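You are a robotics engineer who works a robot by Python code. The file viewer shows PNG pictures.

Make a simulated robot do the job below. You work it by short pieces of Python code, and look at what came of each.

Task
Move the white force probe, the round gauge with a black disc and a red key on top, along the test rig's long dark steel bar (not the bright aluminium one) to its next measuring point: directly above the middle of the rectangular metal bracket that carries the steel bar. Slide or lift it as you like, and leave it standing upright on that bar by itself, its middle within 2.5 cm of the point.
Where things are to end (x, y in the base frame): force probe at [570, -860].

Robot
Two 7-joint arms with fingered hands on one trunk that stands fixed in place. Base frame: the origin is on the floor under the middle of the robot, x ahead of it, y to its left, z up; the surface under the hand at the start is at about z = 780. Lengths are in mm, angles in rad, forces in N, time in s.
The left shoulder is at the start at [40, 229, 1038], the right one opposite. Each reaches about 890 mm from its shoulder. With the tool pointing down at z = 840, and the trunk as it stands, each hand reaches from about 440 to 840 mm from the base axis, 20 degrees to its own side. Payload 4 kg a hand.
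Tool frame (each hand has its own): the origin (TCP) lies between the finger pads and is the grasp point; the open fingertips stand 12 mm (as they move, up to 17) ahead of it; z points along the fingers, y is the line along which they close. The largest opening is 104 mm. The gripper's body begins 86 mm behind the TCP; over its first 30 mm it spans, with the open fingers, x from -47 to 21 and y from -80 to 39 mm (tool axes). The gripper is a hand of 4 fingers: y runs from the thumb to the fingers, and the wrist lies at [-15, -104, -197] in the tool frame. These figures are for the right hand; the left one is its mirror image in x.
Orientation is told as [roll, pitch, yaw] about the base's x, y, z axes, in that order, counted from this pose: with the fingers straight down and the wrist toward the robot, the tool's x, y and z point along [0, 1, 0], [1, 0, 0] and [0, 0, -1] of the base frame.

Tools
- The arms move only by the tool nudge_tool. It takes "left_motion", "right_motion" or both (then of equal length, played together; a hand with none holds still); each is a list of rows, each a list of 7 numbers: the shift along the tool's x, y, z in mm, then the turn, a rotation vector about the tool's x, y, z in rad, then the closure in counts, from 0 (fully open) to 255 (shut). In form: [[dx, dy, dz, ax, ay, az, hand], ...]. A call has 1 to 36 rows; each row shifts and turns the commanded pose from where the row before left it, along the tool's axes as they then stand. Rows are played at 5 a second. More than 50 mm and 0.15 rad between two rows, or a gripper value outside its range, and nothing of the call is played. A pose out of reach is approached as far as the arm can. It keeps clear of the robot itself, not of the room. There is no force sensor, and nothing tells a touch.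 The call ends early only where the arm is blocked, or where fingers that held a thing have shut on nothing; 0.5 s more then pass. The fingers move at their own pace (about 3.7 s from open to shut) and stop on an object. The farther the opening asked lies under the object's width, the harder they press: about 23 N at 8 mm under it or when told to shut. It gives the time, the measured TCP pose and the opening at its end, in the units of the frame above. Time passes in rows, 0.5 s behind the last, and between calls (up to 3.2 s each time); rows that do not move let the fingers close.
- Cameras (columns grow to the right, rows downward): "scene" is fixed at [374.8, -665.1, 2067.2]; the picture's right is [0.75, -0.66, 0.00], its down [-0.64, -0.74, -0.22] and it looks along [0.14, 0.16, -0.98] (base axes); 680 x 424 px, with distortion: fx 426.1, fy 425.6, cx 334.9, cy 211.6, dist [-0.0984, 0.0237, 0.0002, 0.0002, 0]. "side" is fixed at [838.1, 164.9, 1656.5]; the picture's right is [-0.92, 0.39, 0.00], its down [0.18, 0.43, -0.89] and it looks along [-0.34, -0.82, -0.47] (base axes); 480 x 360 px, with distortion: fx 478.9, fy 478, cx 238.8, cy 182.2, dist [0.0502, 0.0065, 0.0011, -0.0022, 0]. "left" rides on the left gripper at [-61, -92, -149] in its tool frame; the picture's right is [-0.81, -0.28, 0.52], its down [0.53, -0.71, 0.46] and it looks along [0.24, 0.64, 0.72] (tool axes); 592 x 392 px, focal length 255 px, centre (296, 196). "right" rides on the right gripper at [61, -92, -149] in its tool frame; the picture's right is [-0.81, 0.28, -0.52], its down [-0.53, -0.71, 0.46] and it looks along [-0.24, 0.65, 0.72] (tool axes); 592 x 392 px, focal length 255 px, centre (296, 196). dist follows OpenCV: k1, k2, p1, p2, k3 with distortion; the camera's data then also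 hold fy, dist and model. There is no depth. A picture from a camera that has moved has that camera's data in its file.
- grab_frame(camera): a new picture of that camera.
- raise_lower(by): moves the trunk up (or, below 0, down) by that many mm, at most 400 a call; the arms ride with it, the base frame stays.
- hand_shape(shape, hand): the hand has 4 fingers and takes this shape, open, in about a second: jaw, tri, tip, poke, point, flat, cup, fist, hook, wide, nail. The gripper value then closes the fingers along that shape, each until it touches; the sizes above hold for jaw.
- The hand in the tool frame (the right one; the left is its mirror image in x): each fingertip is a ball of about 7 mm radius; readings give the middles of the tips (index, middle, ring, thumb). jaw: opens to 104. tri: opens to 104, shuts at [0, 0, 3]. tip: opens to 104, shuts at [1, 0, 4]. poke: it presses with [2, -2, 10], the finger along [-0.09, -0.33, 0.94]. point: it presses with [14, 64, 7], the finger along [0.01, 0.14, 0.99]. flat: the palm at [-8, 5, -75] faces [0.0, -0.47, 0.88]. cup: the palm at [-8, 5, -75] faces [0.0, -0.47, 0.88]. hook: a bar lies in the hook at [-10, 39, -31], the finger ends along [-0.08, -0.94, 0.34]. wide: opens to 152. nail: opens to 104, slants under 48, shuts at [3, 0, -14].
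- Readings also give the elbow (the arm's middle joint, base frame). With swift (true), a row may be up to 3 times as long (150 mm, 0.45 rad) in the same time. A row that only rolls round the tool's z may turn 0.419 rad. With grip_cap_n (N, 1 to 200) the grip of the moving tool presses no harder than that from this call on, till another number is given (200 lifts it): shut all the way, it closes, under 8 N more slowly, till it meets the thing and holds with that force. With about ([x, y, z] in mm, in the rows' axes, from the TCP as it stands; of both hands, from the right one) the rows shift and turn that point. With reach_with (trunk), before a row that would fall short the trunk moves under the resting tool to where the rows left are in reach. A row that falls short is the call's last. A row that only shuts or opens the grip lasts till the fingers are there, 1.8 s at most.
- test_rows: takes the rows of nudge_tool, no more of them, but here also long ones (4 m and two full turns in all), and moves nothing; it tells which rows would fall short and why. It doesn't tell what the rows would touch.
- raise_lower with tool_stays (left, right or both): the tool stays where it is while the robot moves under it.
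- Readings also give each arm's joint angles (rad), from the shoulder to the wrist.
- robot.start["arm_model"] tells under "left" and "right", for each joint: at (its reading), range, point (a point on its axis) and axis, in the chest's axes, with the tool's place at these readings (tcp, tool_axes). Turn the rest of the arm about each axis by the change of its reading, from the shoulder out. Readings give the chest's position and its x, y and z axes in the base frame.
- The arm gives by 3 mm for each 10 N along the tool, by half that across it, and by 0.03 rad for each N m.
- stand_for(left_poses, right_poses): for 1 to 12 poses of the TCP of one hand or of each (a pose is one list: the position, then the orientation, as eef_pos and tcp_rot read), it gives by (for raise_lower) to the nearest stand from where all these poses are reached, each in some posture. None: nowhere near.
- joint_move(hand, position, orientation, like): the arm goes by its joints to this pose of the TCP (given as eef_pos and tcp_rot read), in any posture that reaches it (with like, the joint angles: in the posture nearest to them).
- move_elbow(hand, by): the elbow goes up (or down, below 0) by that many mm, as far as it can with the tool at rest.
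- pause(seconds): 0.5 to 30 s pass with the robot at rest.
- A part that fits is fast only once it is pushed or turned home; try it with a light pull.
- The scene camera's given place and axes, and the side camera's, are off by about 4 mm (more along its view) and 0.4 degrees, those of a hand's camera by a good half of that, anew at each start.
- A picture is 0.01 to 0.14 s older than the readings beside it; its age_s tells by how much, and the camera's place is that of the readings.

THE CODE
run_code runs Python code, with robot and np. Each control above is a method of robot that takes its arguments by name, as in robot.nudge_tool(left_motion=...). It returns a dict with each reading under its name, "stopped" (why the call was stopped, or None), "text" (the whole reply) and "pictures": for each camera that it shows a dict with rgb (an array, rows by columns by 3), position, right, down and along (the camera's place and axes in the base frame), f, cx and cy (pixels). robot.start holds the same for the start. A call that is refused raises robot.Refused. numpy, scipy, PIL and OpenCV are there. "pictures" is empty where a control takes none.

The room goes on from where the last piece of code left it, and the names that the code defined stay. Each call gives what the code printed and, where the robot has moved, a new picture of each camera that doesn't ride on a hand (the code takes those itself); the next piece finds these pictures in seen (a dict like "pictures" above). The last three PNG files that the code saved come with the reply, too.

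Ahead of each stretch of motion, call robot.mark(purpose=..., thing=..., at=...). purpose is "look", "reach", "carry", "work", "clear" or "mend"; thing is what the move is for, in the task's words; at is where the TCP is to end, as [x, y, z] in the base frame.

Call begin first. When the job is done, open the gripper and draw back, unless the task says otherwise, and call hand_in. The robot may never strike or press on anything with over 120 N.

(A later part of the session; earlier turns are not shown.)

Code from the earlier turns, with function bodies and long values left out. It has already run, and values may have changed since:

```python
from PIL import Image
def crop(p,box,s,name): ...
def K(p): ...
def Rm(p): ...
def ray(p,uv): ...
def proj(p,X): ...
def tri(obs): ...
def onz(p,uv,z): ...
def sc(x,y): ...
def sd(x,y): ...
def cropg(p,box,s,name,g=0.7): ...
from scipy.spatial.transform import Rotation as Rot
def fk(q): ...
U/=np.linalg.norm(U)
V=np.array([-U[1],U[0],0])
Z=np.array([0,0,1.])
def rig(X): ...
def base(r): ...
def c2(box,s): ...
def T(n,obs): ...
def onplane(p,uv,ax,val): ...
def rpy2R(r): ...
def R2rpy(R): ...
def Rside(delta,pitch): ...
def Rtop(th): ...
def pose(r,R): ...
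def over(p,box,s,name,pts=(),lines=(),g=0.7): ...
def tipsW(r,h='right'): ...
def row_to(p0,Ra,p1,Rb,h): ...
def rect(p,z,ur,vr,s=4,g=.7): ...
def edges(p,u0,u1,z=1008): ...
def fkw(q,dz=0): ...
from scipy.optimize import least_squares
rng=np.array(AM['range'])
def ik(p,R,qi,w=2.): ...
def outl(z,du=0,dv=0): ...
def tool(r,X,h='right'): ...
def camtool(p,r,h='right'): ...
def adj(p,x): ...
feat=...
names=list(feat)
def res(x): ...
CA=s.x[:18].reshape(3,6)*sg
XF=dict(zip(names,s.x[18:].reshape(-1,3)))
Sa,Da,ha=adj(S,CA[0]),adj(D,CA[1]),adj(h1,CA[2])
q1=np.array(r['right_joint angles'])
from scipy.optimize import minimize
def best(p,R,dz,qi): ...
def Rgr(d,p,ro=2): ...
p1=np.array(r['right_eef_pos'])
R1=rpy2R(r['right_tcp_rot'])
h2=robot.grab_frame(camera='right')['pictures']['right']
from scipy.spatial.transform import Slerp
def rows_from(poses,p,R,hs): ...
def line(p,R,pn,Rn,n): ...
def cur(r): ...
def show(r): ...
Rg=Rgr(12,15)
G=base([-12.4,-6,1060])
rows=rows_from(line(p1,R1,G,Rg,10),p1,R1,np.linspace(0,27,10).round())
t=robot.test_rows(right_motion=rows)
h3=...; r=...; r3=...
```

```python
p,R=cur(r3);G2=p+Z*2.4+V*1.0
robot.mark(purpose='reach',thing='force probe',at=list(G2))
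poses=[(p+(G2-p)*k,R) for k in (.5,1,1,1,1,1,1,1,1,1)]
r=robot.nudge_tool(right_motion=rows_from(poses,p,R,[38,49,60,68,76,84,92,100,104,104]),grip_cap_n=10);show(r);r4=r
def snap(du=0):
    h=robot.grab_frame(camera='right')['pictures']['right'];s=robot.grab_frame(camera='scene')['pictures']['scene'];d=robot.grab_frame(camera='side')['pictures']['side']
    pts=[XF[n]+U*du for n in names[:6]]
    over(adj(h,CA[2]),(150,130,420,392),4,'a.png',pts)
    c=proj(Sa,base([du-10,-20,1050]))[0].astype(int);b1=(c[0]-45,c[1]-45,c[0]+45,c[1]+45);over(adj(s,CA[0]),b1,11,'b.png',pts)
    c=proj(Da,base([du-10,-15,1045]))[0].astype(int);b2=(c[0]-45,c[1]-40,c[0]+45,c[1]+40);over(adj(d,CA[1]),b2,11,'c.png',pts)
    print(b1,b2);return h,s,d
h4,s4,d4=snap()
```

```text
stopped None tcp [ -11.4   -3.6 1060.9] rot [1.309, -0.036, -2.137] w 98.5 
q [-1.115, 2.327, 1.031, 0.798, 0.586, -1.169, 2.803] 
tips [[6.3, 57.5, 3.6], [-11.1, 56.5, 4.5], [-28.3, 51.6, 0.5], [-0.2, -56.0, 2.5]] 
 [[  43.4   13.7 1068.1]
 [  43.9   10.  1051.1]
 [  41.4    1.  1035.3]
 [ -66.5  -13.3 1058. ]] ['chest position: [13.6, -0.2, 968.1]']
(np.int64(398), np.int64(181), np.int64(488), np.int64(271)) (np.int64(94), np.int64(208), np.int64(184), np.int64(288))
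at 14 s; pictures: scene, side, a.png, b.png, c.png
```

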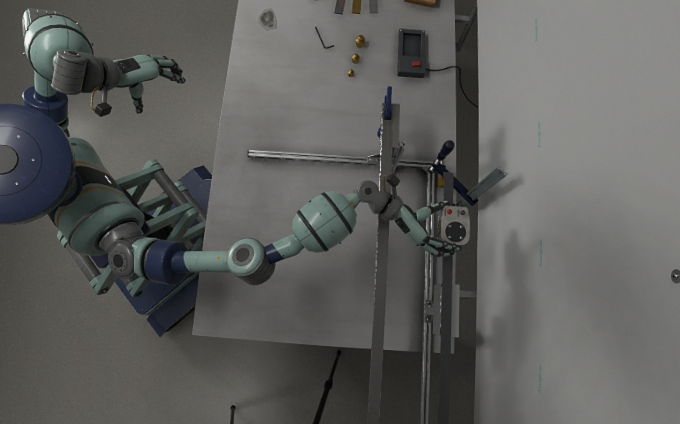

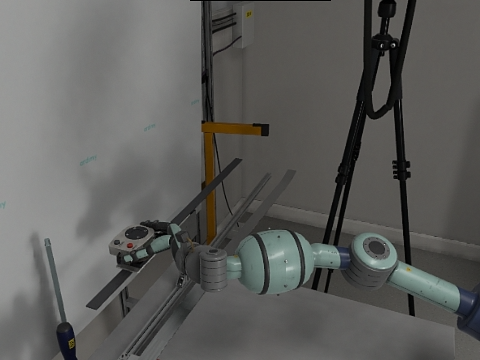

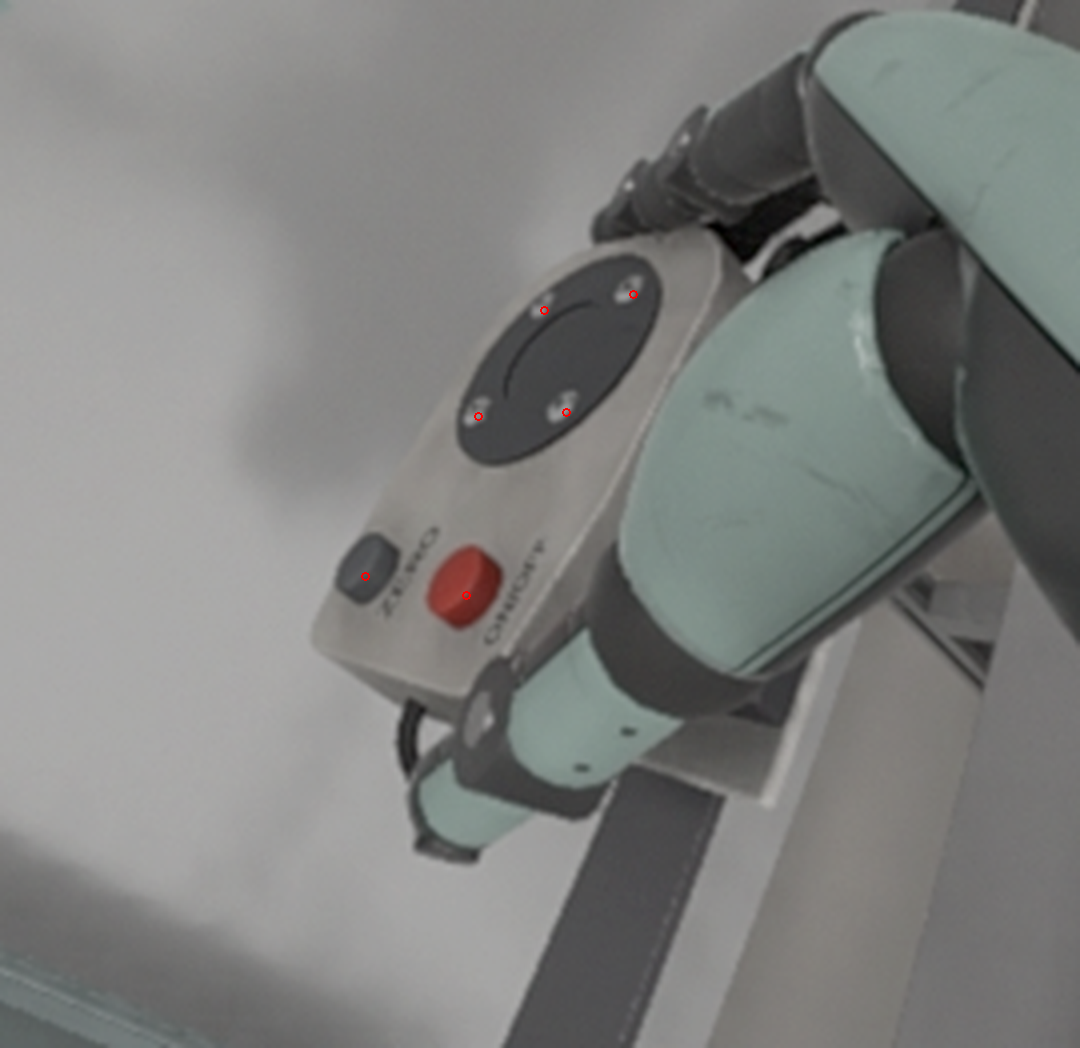

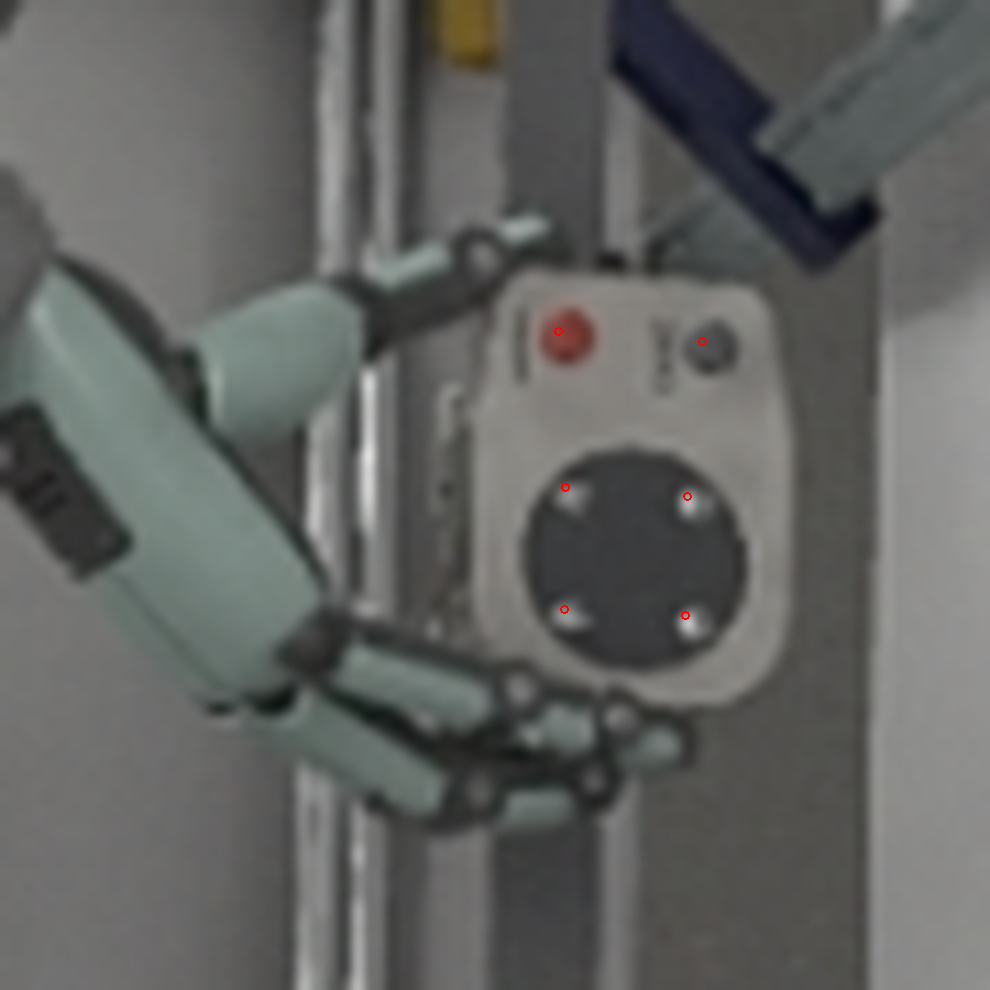

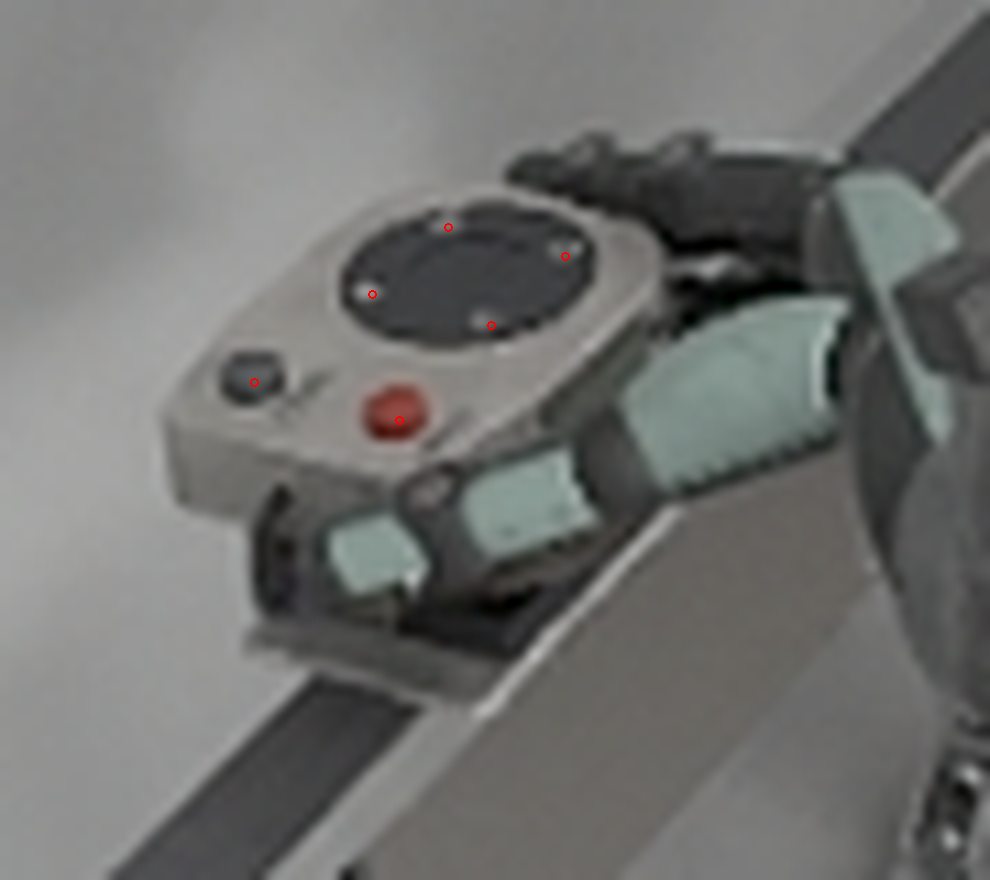

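```python
def redc(p):
    a=p['rgb'].astype(float);m=(a[...,0]>1.7*a[...,1])&(a[...,0]>1.7*a[...,2])&(a[...,0]>55)&(a[...,1]<1.6*a[...,2]+5)
    m[:230]=0;m[330:]=0;m[:,:220]=0;m[:,320:]=0;ys,xs=np.nonzero(m);return np.array([xs.mean(),ys.mean()])
a=rect(Sa,1003,(100,280),(17,27),4,1).astype(float).mean((0,2));g=np.gradient(a);us=np.arange(100,280,.25)
ub=(us[np.argmax(g[:140])],us[400+np.argmin(g[400:])]);print('bracket',ub,np.mean(ub),base([np.mean(ub),0,1006]))
hn=robot.grab_frame(camera='right')['pictures']['right'];print(redc(h4),redc(hn))
p,R=cur(r4);E=p+U*191.5-V*1.7-Z*0.6;M=p+(E-p)*0.25
if np.linalg.norm(redc(hn)-redc(h4))<2:
    robot.mark(purpose='carry',thing='force probe',at=list(E))
    r=robot.nudge_tool(right_motion=rows_from(line(p,R,M,R,6),p,R,[104]*6));show(r)
    hn=robot.grab_frame(camera='right')['pictures']['right'];print(redc(hn))
    if r['stopped'] is None and np.linalg.norm(redc(hn)-redc(h4))<4 and abs(r['right_gripper_width']-98.5)<2.5 and np.linalg.norm(cur(r)[0]-M)<3.5:
        r=robot.nudge_tool(right_motion=rows_from(line(M,R,E,R,14),M,R,[104]*14));show(r)
r5=r;h5,s5,d5=snap(rig(cur(r)[0])[0]-rig(p)[0]+1.5);print(redc(h5))
```

```text
bracket (np.float64(125.0), np.float64(253.5)) 189.25 [ 569.9 -856.5 1006. ]
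[265.3 276.5] [265.4 276.5]
stopped None tcp [  36.3   -5.5 1062.3] rot [1.309, -0.036, -2.137] w 96.3 
q [-1.047, 2.201, 1.011, 0.918, 0.546, -1.162, 2.793] 
tips [[6.3, 57.5, 3.6], [-9.8, 54.7, 4.1], [-28.1, 50.5, -0.3], [-0.2, -56.0, 2.5]] 
 [[  91.2   11.8 1069.5]
 [  89.8    7.7 1053.7]
 [  88.2   -1.9 1037.1]
 [ -18.8  -15.2 1059.4]] ['chest position: [13.5, -0.3, 968.1]']
[265.5 278.1]
stopped None tcp [ 179.4   -6.8 1063.2] rot [1.313, -0.046, -2.136] w 95.8 
q [-0.878, 1.908, 0.976, 1.038, 0.459, -1.035, 2.655] 
tips [[7.0, 53.4, 3.7], [-10.7, 53.8, 4.0], [-28.1, 50.5, -0.3], [-0.2, -56.0, 2.5]] 
 [[ 230.     9.8 1071.5]
 [ 232.1    6.  1054.3]
 [ 231.5   -3.  1038.5]
 [ 124.3  -16.6 1059.8]] ['chest position: [13.2, 0.3, 968.1]']
(np.int64(397), np.int64(261), np.int64(487), np.int64(351)) (np.int64(137), np.int64(166), np.int64(227), np.int64(246))
[265.1 277.5]
at 20 s; pictures: scene, side, a.png, b.png, c.png
```

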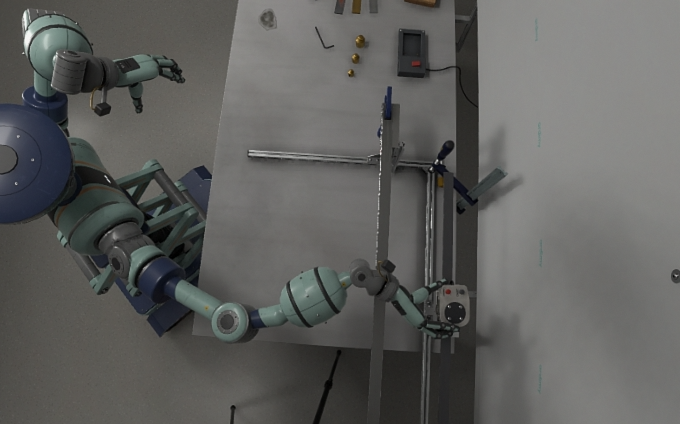

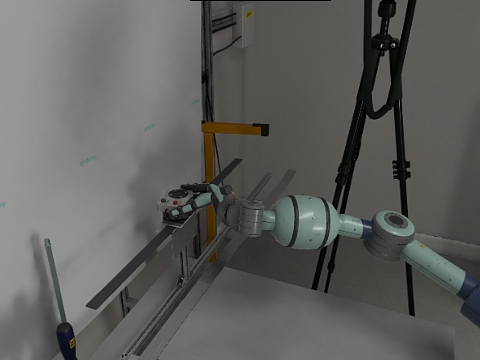

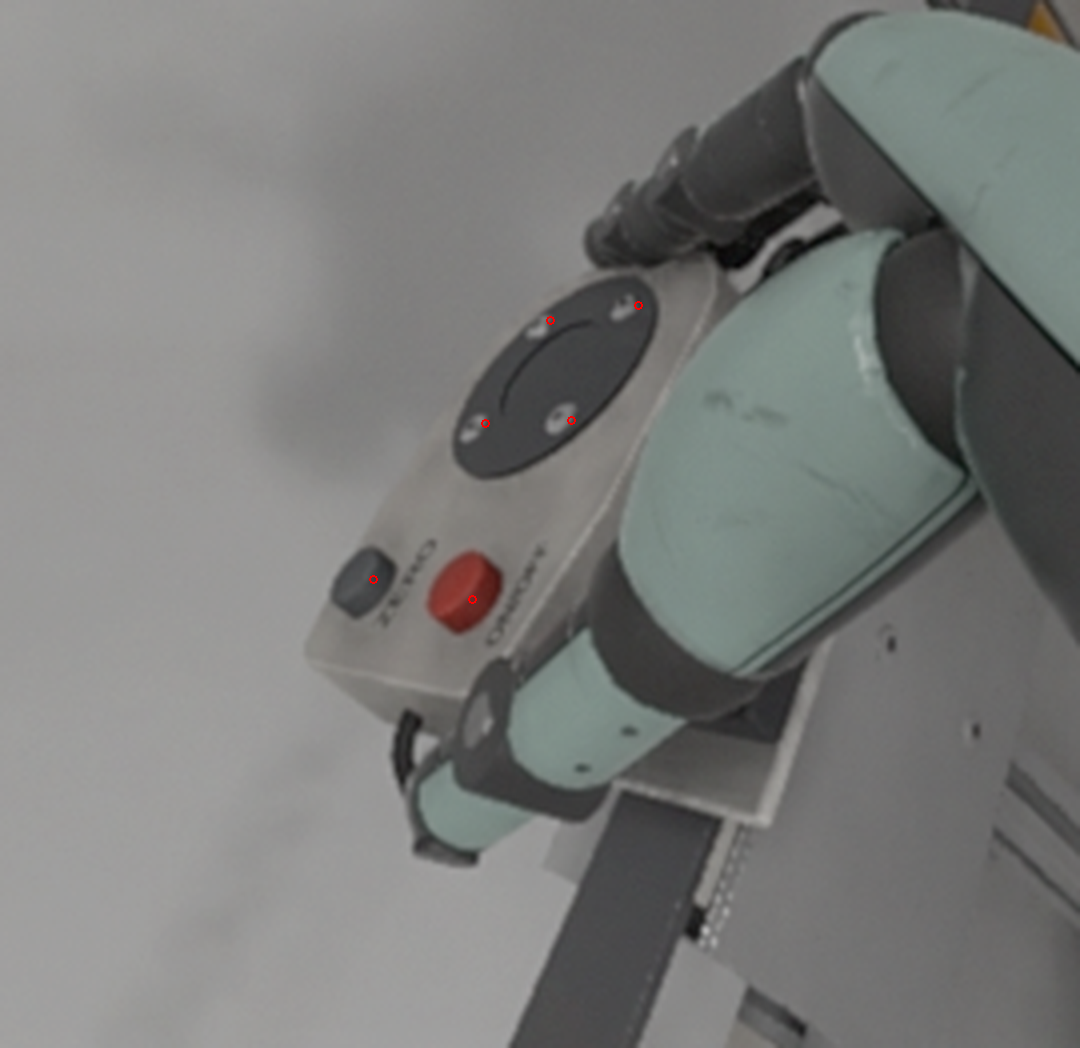

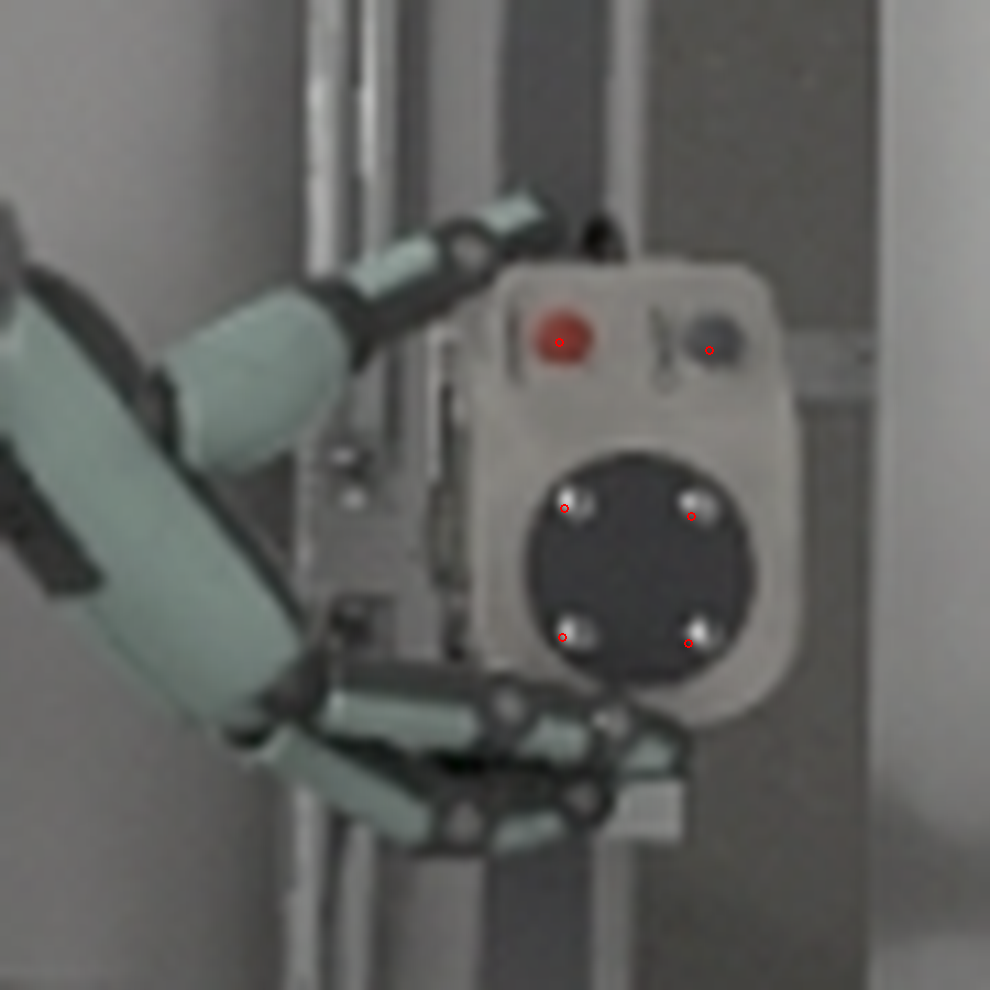

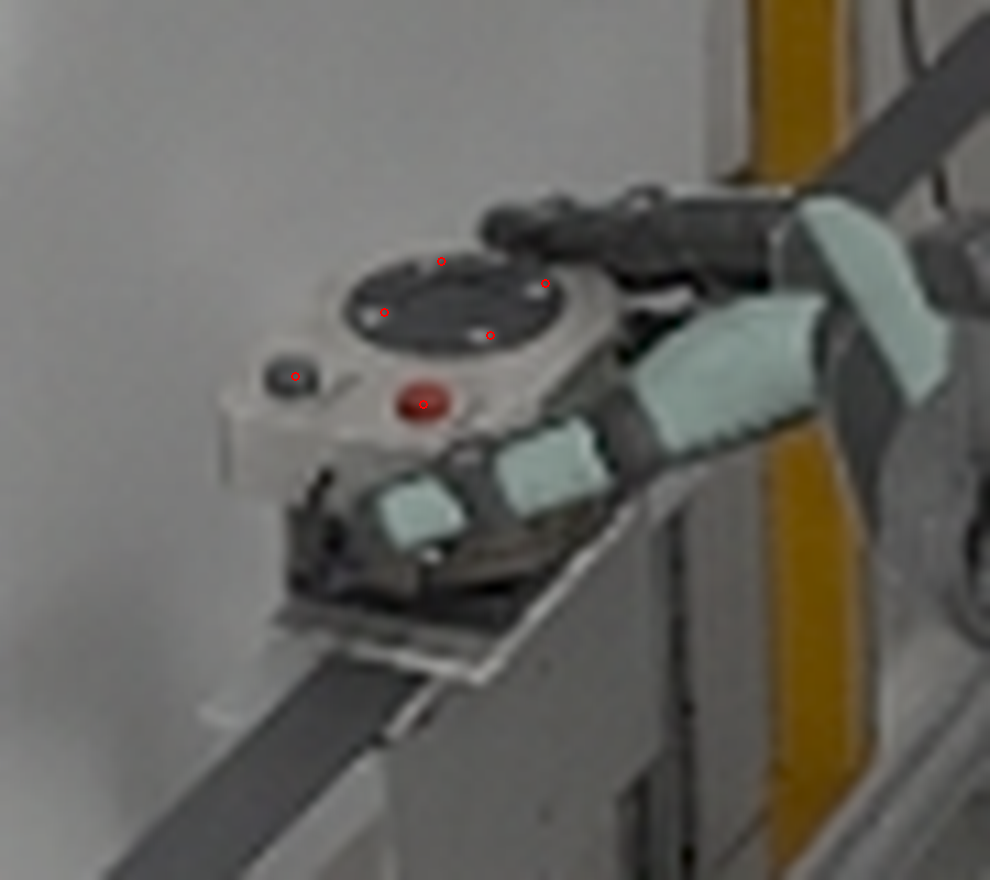

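```python
Hc=c2((150,130),4)
Pm=np.array([rig(XF[n]) for n in names[:6]]);C0=np.array([3.8,0.1,1006])
def fitpose(obs):
    def f(x):
        X=base((Pm-C0)@Rot.from_rotvec(x[3:]).as_matrix().T+x[:3]);o=[]
        for p,uvs,w in obs:o.append((proj(p,X)-np.array(uvs)).ravel()*w)
        return np.concatenate(o)
    s=least_squares(f,np.r_[C0,0,0,0]);return s.x[:3],np.degrees(s.x[3:]),round(s.cost,2)
print('before',fitpose([(adj(h3,CA[2]),[c2((130,130),4)(*a) for a in [(531,582),(433,566),(629,402),(544,406),(698,282),(612,300)]],.5),(Sa,[feat[n][0][2] for n in names[:6]],1),(Da,[feat[n][1][2] for n in names[:6]],1)]))
print('now',fitpose([(adj(h5,CA[2]),[Hc(*a) for a in [(464,592),(363,582),(559,419),(473,428),(625,307),(540,325)]],.5),(Sa,[c2((397,261),11)(*a) for a in [(563,338),(714,338),(574,501),(699,506),(575,633),(702,634)]],1),(Da,[c2((137,166),11)(*a) for a in [(423,402),(291,377),(482,336),(374,317),(538,288),(430,264)]],1)]))
for hh,cs in ((h4,[(768,803),(820,660),(650,762),(722,798),(617,775),(635,1040),(505,1040)]),(h5,[(763,824),(815,665),(622,785),(720,822),(620,795),(640,1040),(512,1040)])):
    print([rig(onz(adj(hh,CA[2]),Hc(*a),1007)) for a in cs])
```

```text
before (array([   3.9,   -0.2, 1007. ]), array([-0.2, -0.3,  0.1]), np.float64(0.71))
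now (array([ 193.3,    1.2, 1006.6]), array([-0.7,  1.3,  2.3]), np.float64(1.12))
[array([ -42.9,  -23.7, 1007. ]), array([ -16.9,  -24.2, 1007. ]), array([ -42.6,    6.1, 1007. ]), array([ -44.5,  -13.8, 1007. ]), array([ -46.8,   13.1, 1007. ]), array([ -82.3,  -14.3, 1007. ]), array([ -92.7,   12.8, 1007. ])]
[array([ 146.7,  -24. , 1007. ]), array([ 175.6,  -23. , 1007. ]), array([ 144.8,   11.6, 1007. ]), array([ 144.6,  -15. , 1007. ]), array([ 142.9,   11. , 1007. ]), array([ 110.4,  -15.5, 1007. ]), array([ 100.1,   11.4, 1007. ])]
at 20 s; pictures: none, as the robot has not moved
```

```python
p,R=cur(r5);E2=p-Z*2
robot.mark(purpose='carry',thing='force probe',at=list(E2))
r=robot.nudge_tool(right_motion=rows_from([(p-Z*1,R),(E2,R)],p,R,[104,104]));show(r)
BK=E2-R[:,2]*150+Z*25
robot.mark(purpose='clear',thing='force probe',at=list(BK))
r=robot.nudge_tool(right_motion=[[0,0,0,0,0,0,h] for h in (94,86,76,64,50,36,24)]);show(r);r6=r
print(robot.test_rows(right_motion=rows_from(line(E2,R,BK,R,10),E2,R,[24]*10))['text'],rig(BK))
h6,s6,d6=snap(190)
```

```text
stopped None tcp [ 178.    -6.8 1063.6] rot [1.314, -0.047, -2.136] w 95.8 
q [-0.88, 1.906, 0.974, 1.04, 0.456, -1.033, 2.66] 
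tips [[7.0, 53.4, 3.7], [-10.1, 54.5, 3.6], [-28.1, 50.5, -0.3], [-0.2, -56.0, 2.5]] 
 [[ 228.7    9.9 1071.9]
 [ 231.5    6.  1055.5]
 [ 230.1   -2.9 1038.9]
 [ 122.9  -16.5 1060.1]] ['chest position: [11.7, 0.7, 969.6]']
stopped None tcp [ 179.2   -5.3 1058.5] rot [1.307, -0.031, -2.136] w 137.7 
q [-0.881, 1.906, 0.977, 1.037, 0.473, -1.033, 2.658] 
tips [[5.7, 75.0, -8.8], [-11.6, 75.7, -7.0], [-27.1, 75.6, -10.7], [0.2, -75.5, -8.2]] 
 [[ 253.7    4.  1068.6]
 [ 255.5    1.5 1051.5]
 [ 257.5   -5.8 1037.5]
 [ 107.2  -29.3 1058.5]] ['chest position: [13.9, -1.3, 967.6]']
every row is in reach
right fingertips at the last pose, as now bent (base frame): [[404.0, -827.0, 1133.0], [401.0, -826.0, 1116.0], [394.0, -823.0, 1102.0], [484.0, -699.0, 1122.0]] [ 208.9 -148.9 1124.4]
(np.int64(397), np.int64(260), np.int64(487), np.int64(350)) (np.int64(136), np.int64(166), np.int64(226), np.int64(246))
at 25 s; pictures: scene, side, a.png, b.png, c.png
```

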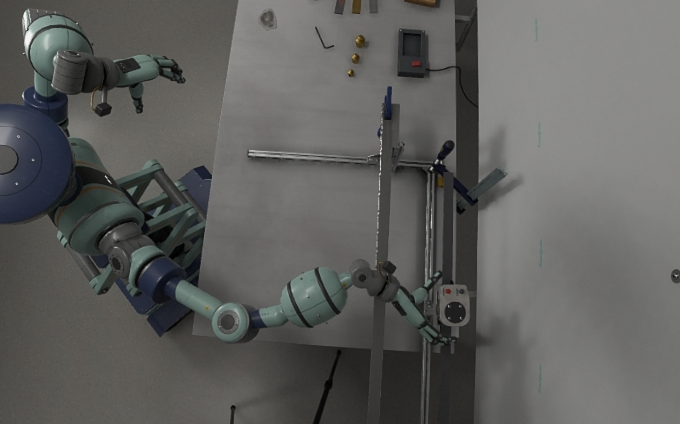

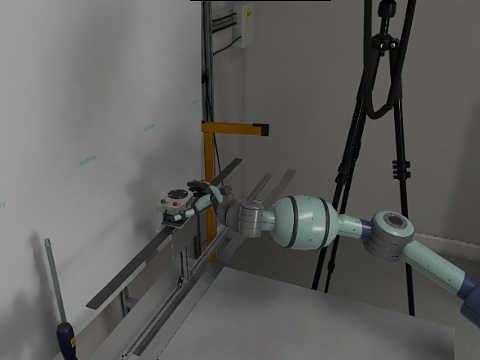

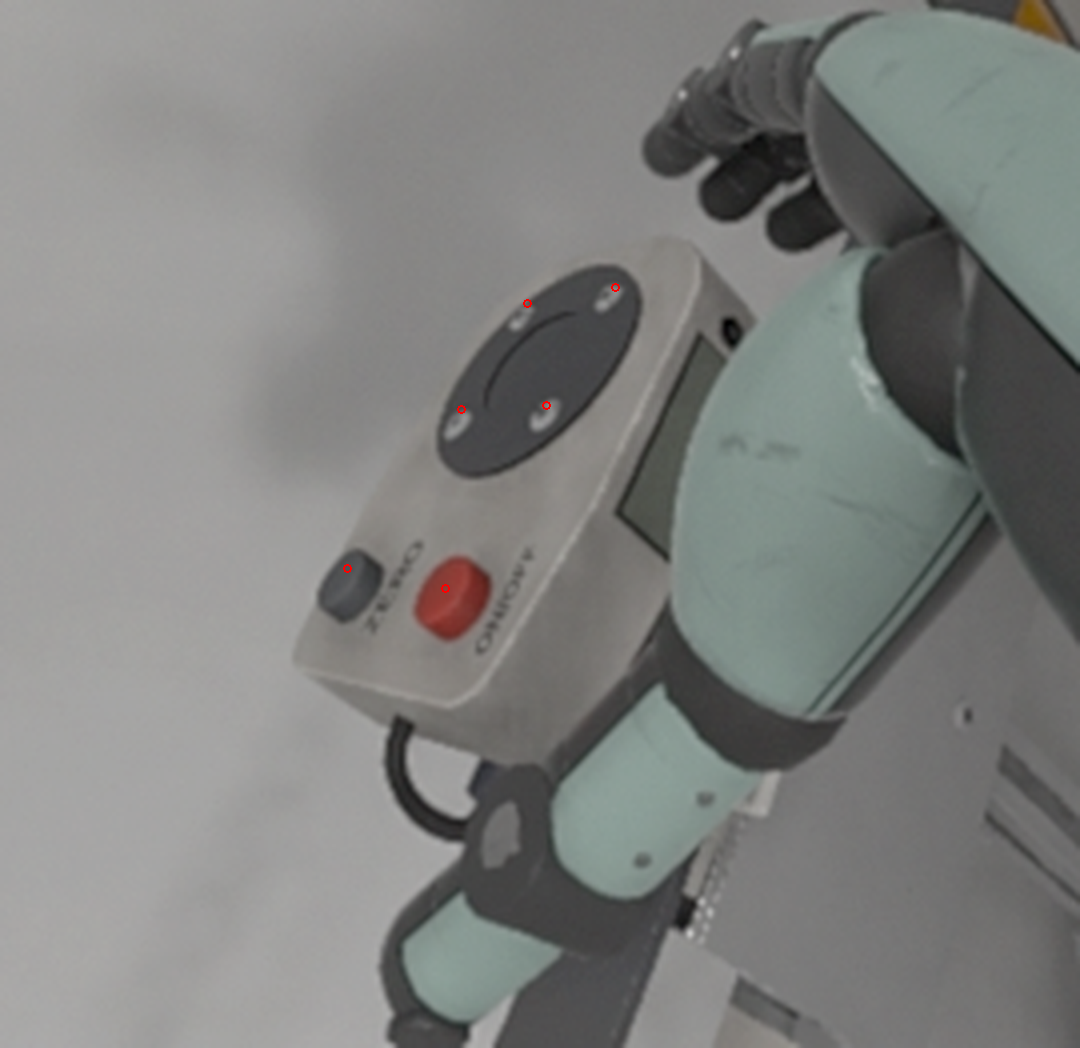

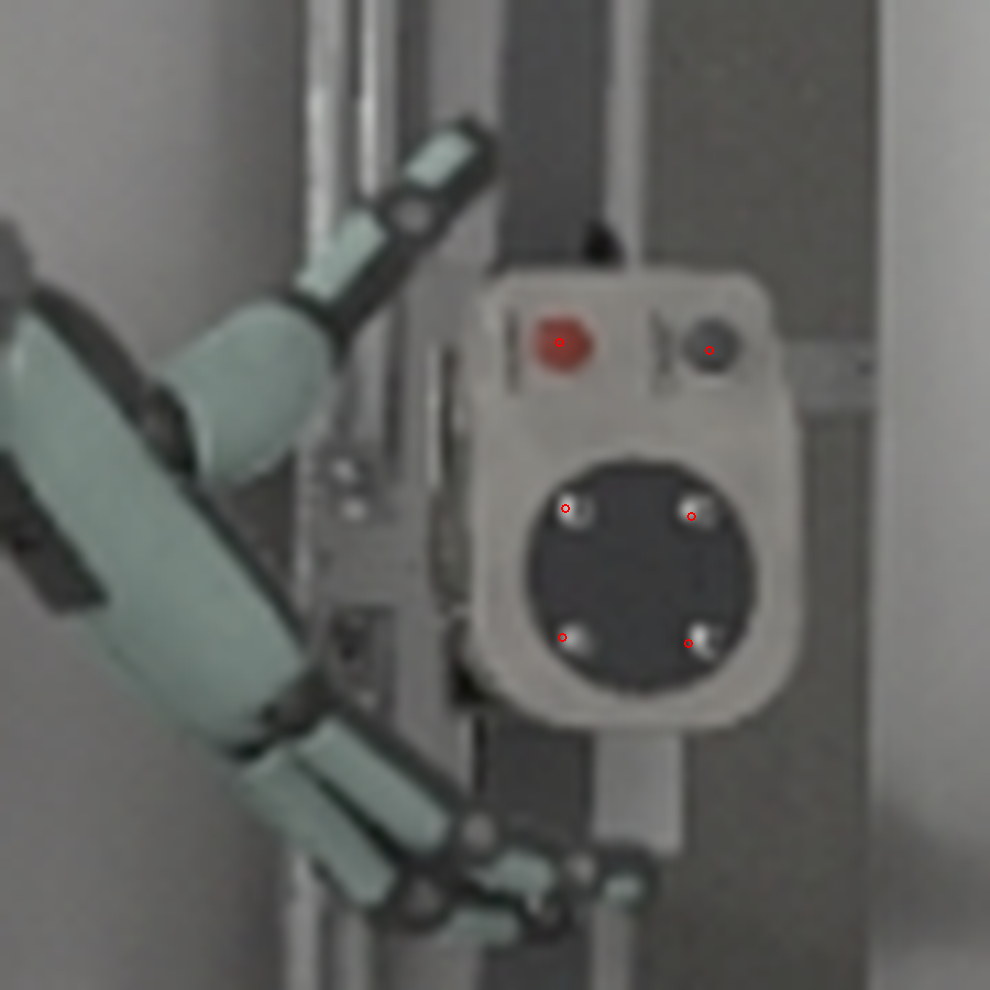

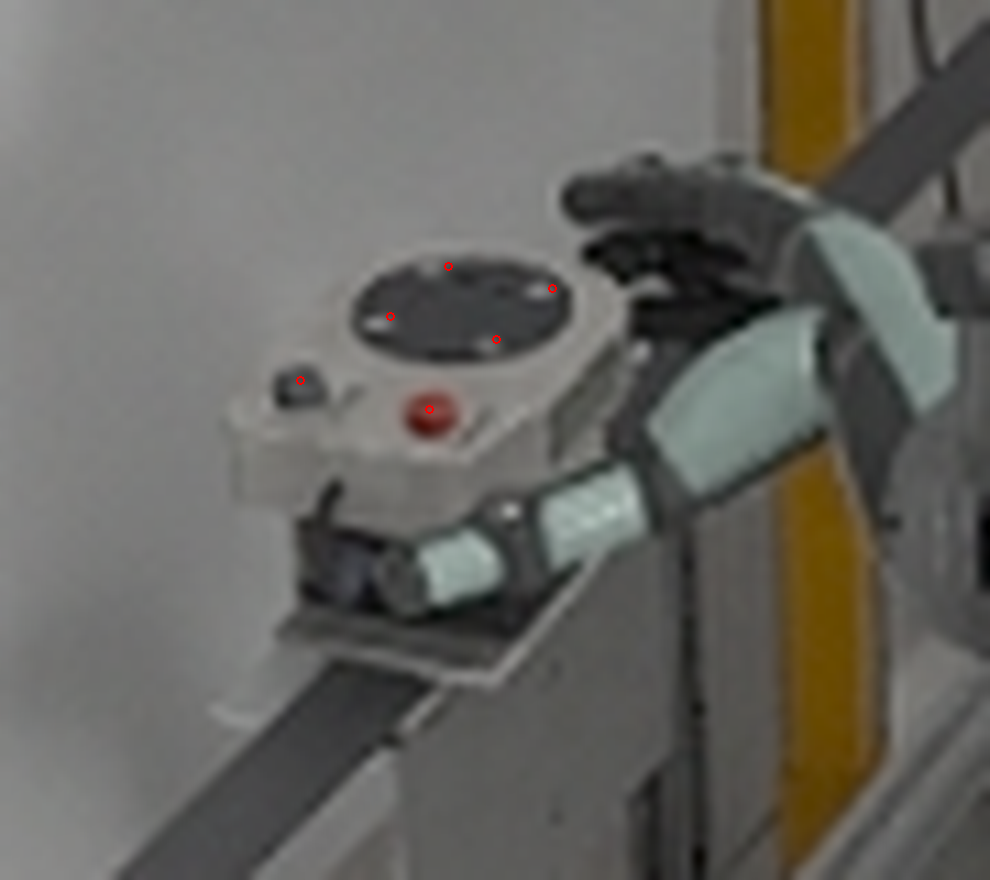

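```python
robot.mark(purpose='clear',thing='force probe',at=list(BK))
r=robot.nudge_tool(right_motion=rows_from(line(E2,R,BK,R,9),E2,R,[12,0,0,0,0,0,0,0,0]));show(r)
h7,s7,d7=snap(190)
Image.fromarray(np.vstack([rect(Sa,1072,(-120,330),(-70,70),2),rect(adj(s7,CA[0]),1072,(-120,330),(-70,70),2)])).save('a.png')
X,e=tri([(Sa,c2((397,260),11)(641,575)),(Da,c2((136,166),11)(462,309))]);print('disc',X,rig(X),e,'housing middle',X-U*13,'dist',np.linalg.norm((X-U*13)[:2]-[570,-860]),np.linalg.norm(X[:2]-[570,-860]))
```

```text
stopped None tcp [ 212.2 -148.8 1123.7] rot [1.307, -0.028, -2.136] w 151.3 
q [-0.497, 1.562, 1.094, 1.672, 0.342, -1.492, 2.342] 
tips [[5.9, 81.3, -13.6], [-10.2, 82.4, -12.6], [-27.5, 83.8, -17.3], [-0.6, -82.7, -15.2]] 
 [[ 293.8 -142.6 1135.2]
 [ 296.  -145.5 1119.4]
 [ 299.8 -153.9 1104. ]
 [ 134.6 -181.1 1124.8]] ['chest position: [13.8, -1.4, 967.6]']
(np.int64(397), np.int64(260), np.int64(487), np.int64(350)) (np.int64(136), np.int64(166), np.int64(226), np.int64(246))
disc [ 569.1 -861.8 1071.1] [ 193.6    3.2 1071.1] [array([-0.2,  0.1]), array([-0.2, -0. ])] housing middle [ 578.3 -852.6 1071.1] dist 11.080387673295592 2.0431995692801785
at 27 s; pictures: scene, side, b.png, c.png, a.png
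```

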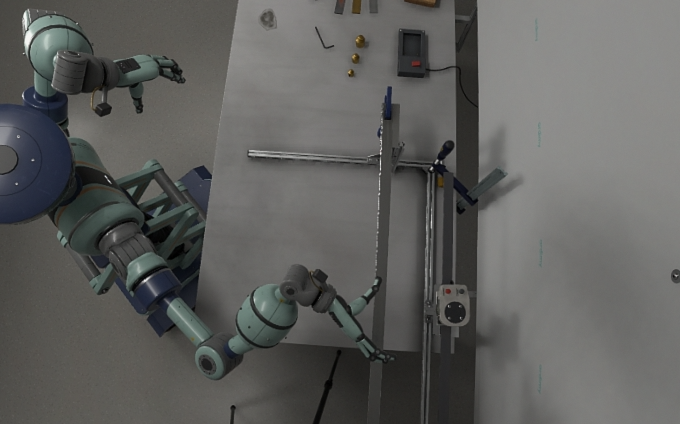

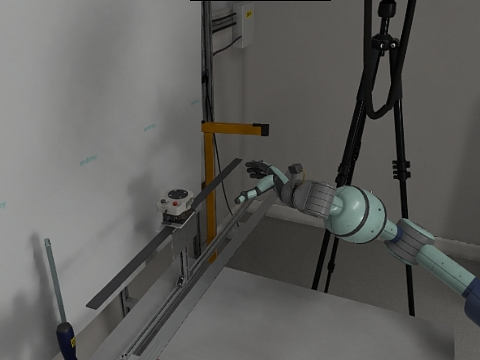

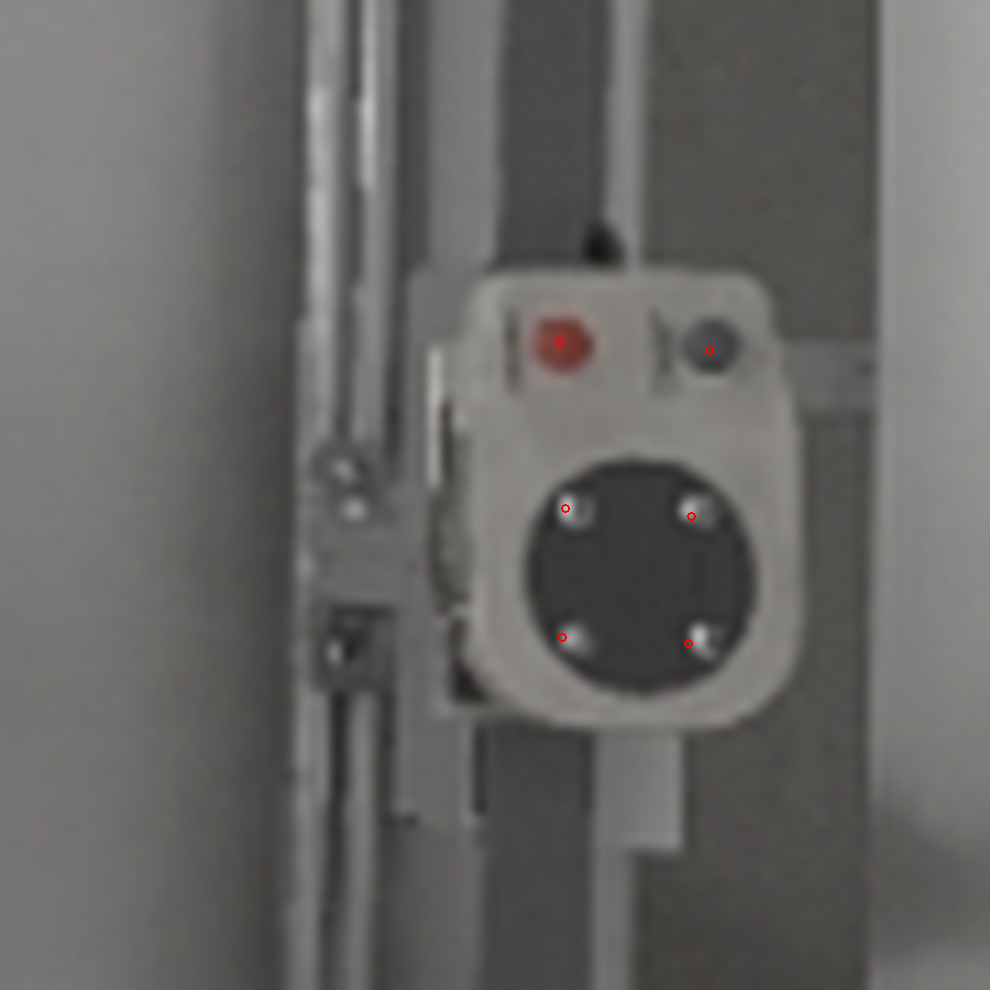

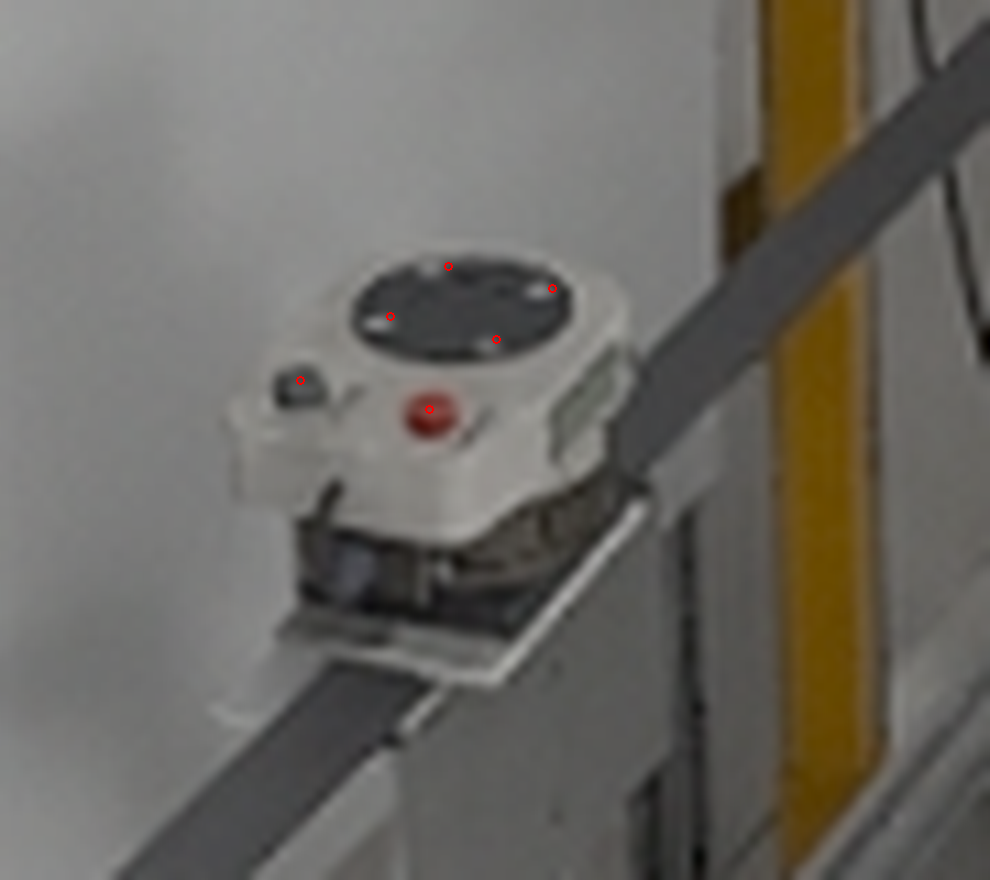

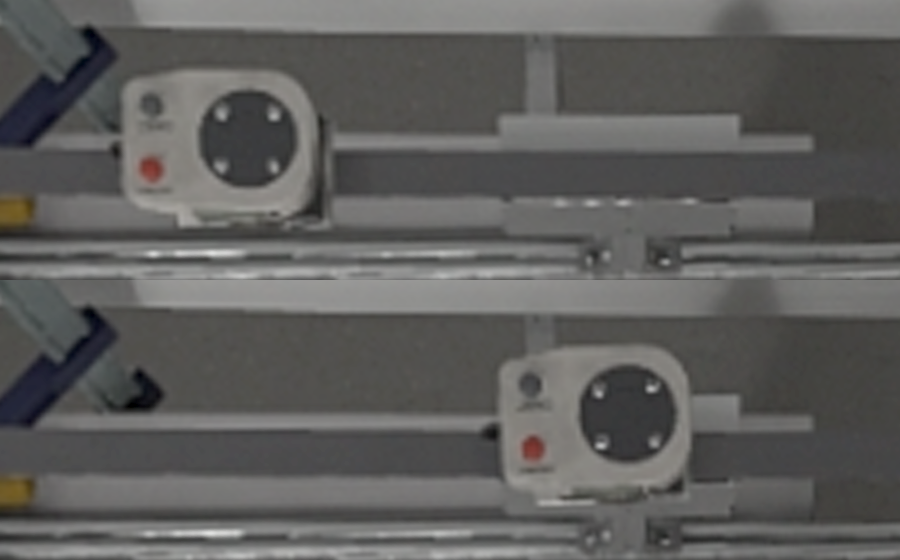

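Request:
hand_in()

```text
Handed in.
```

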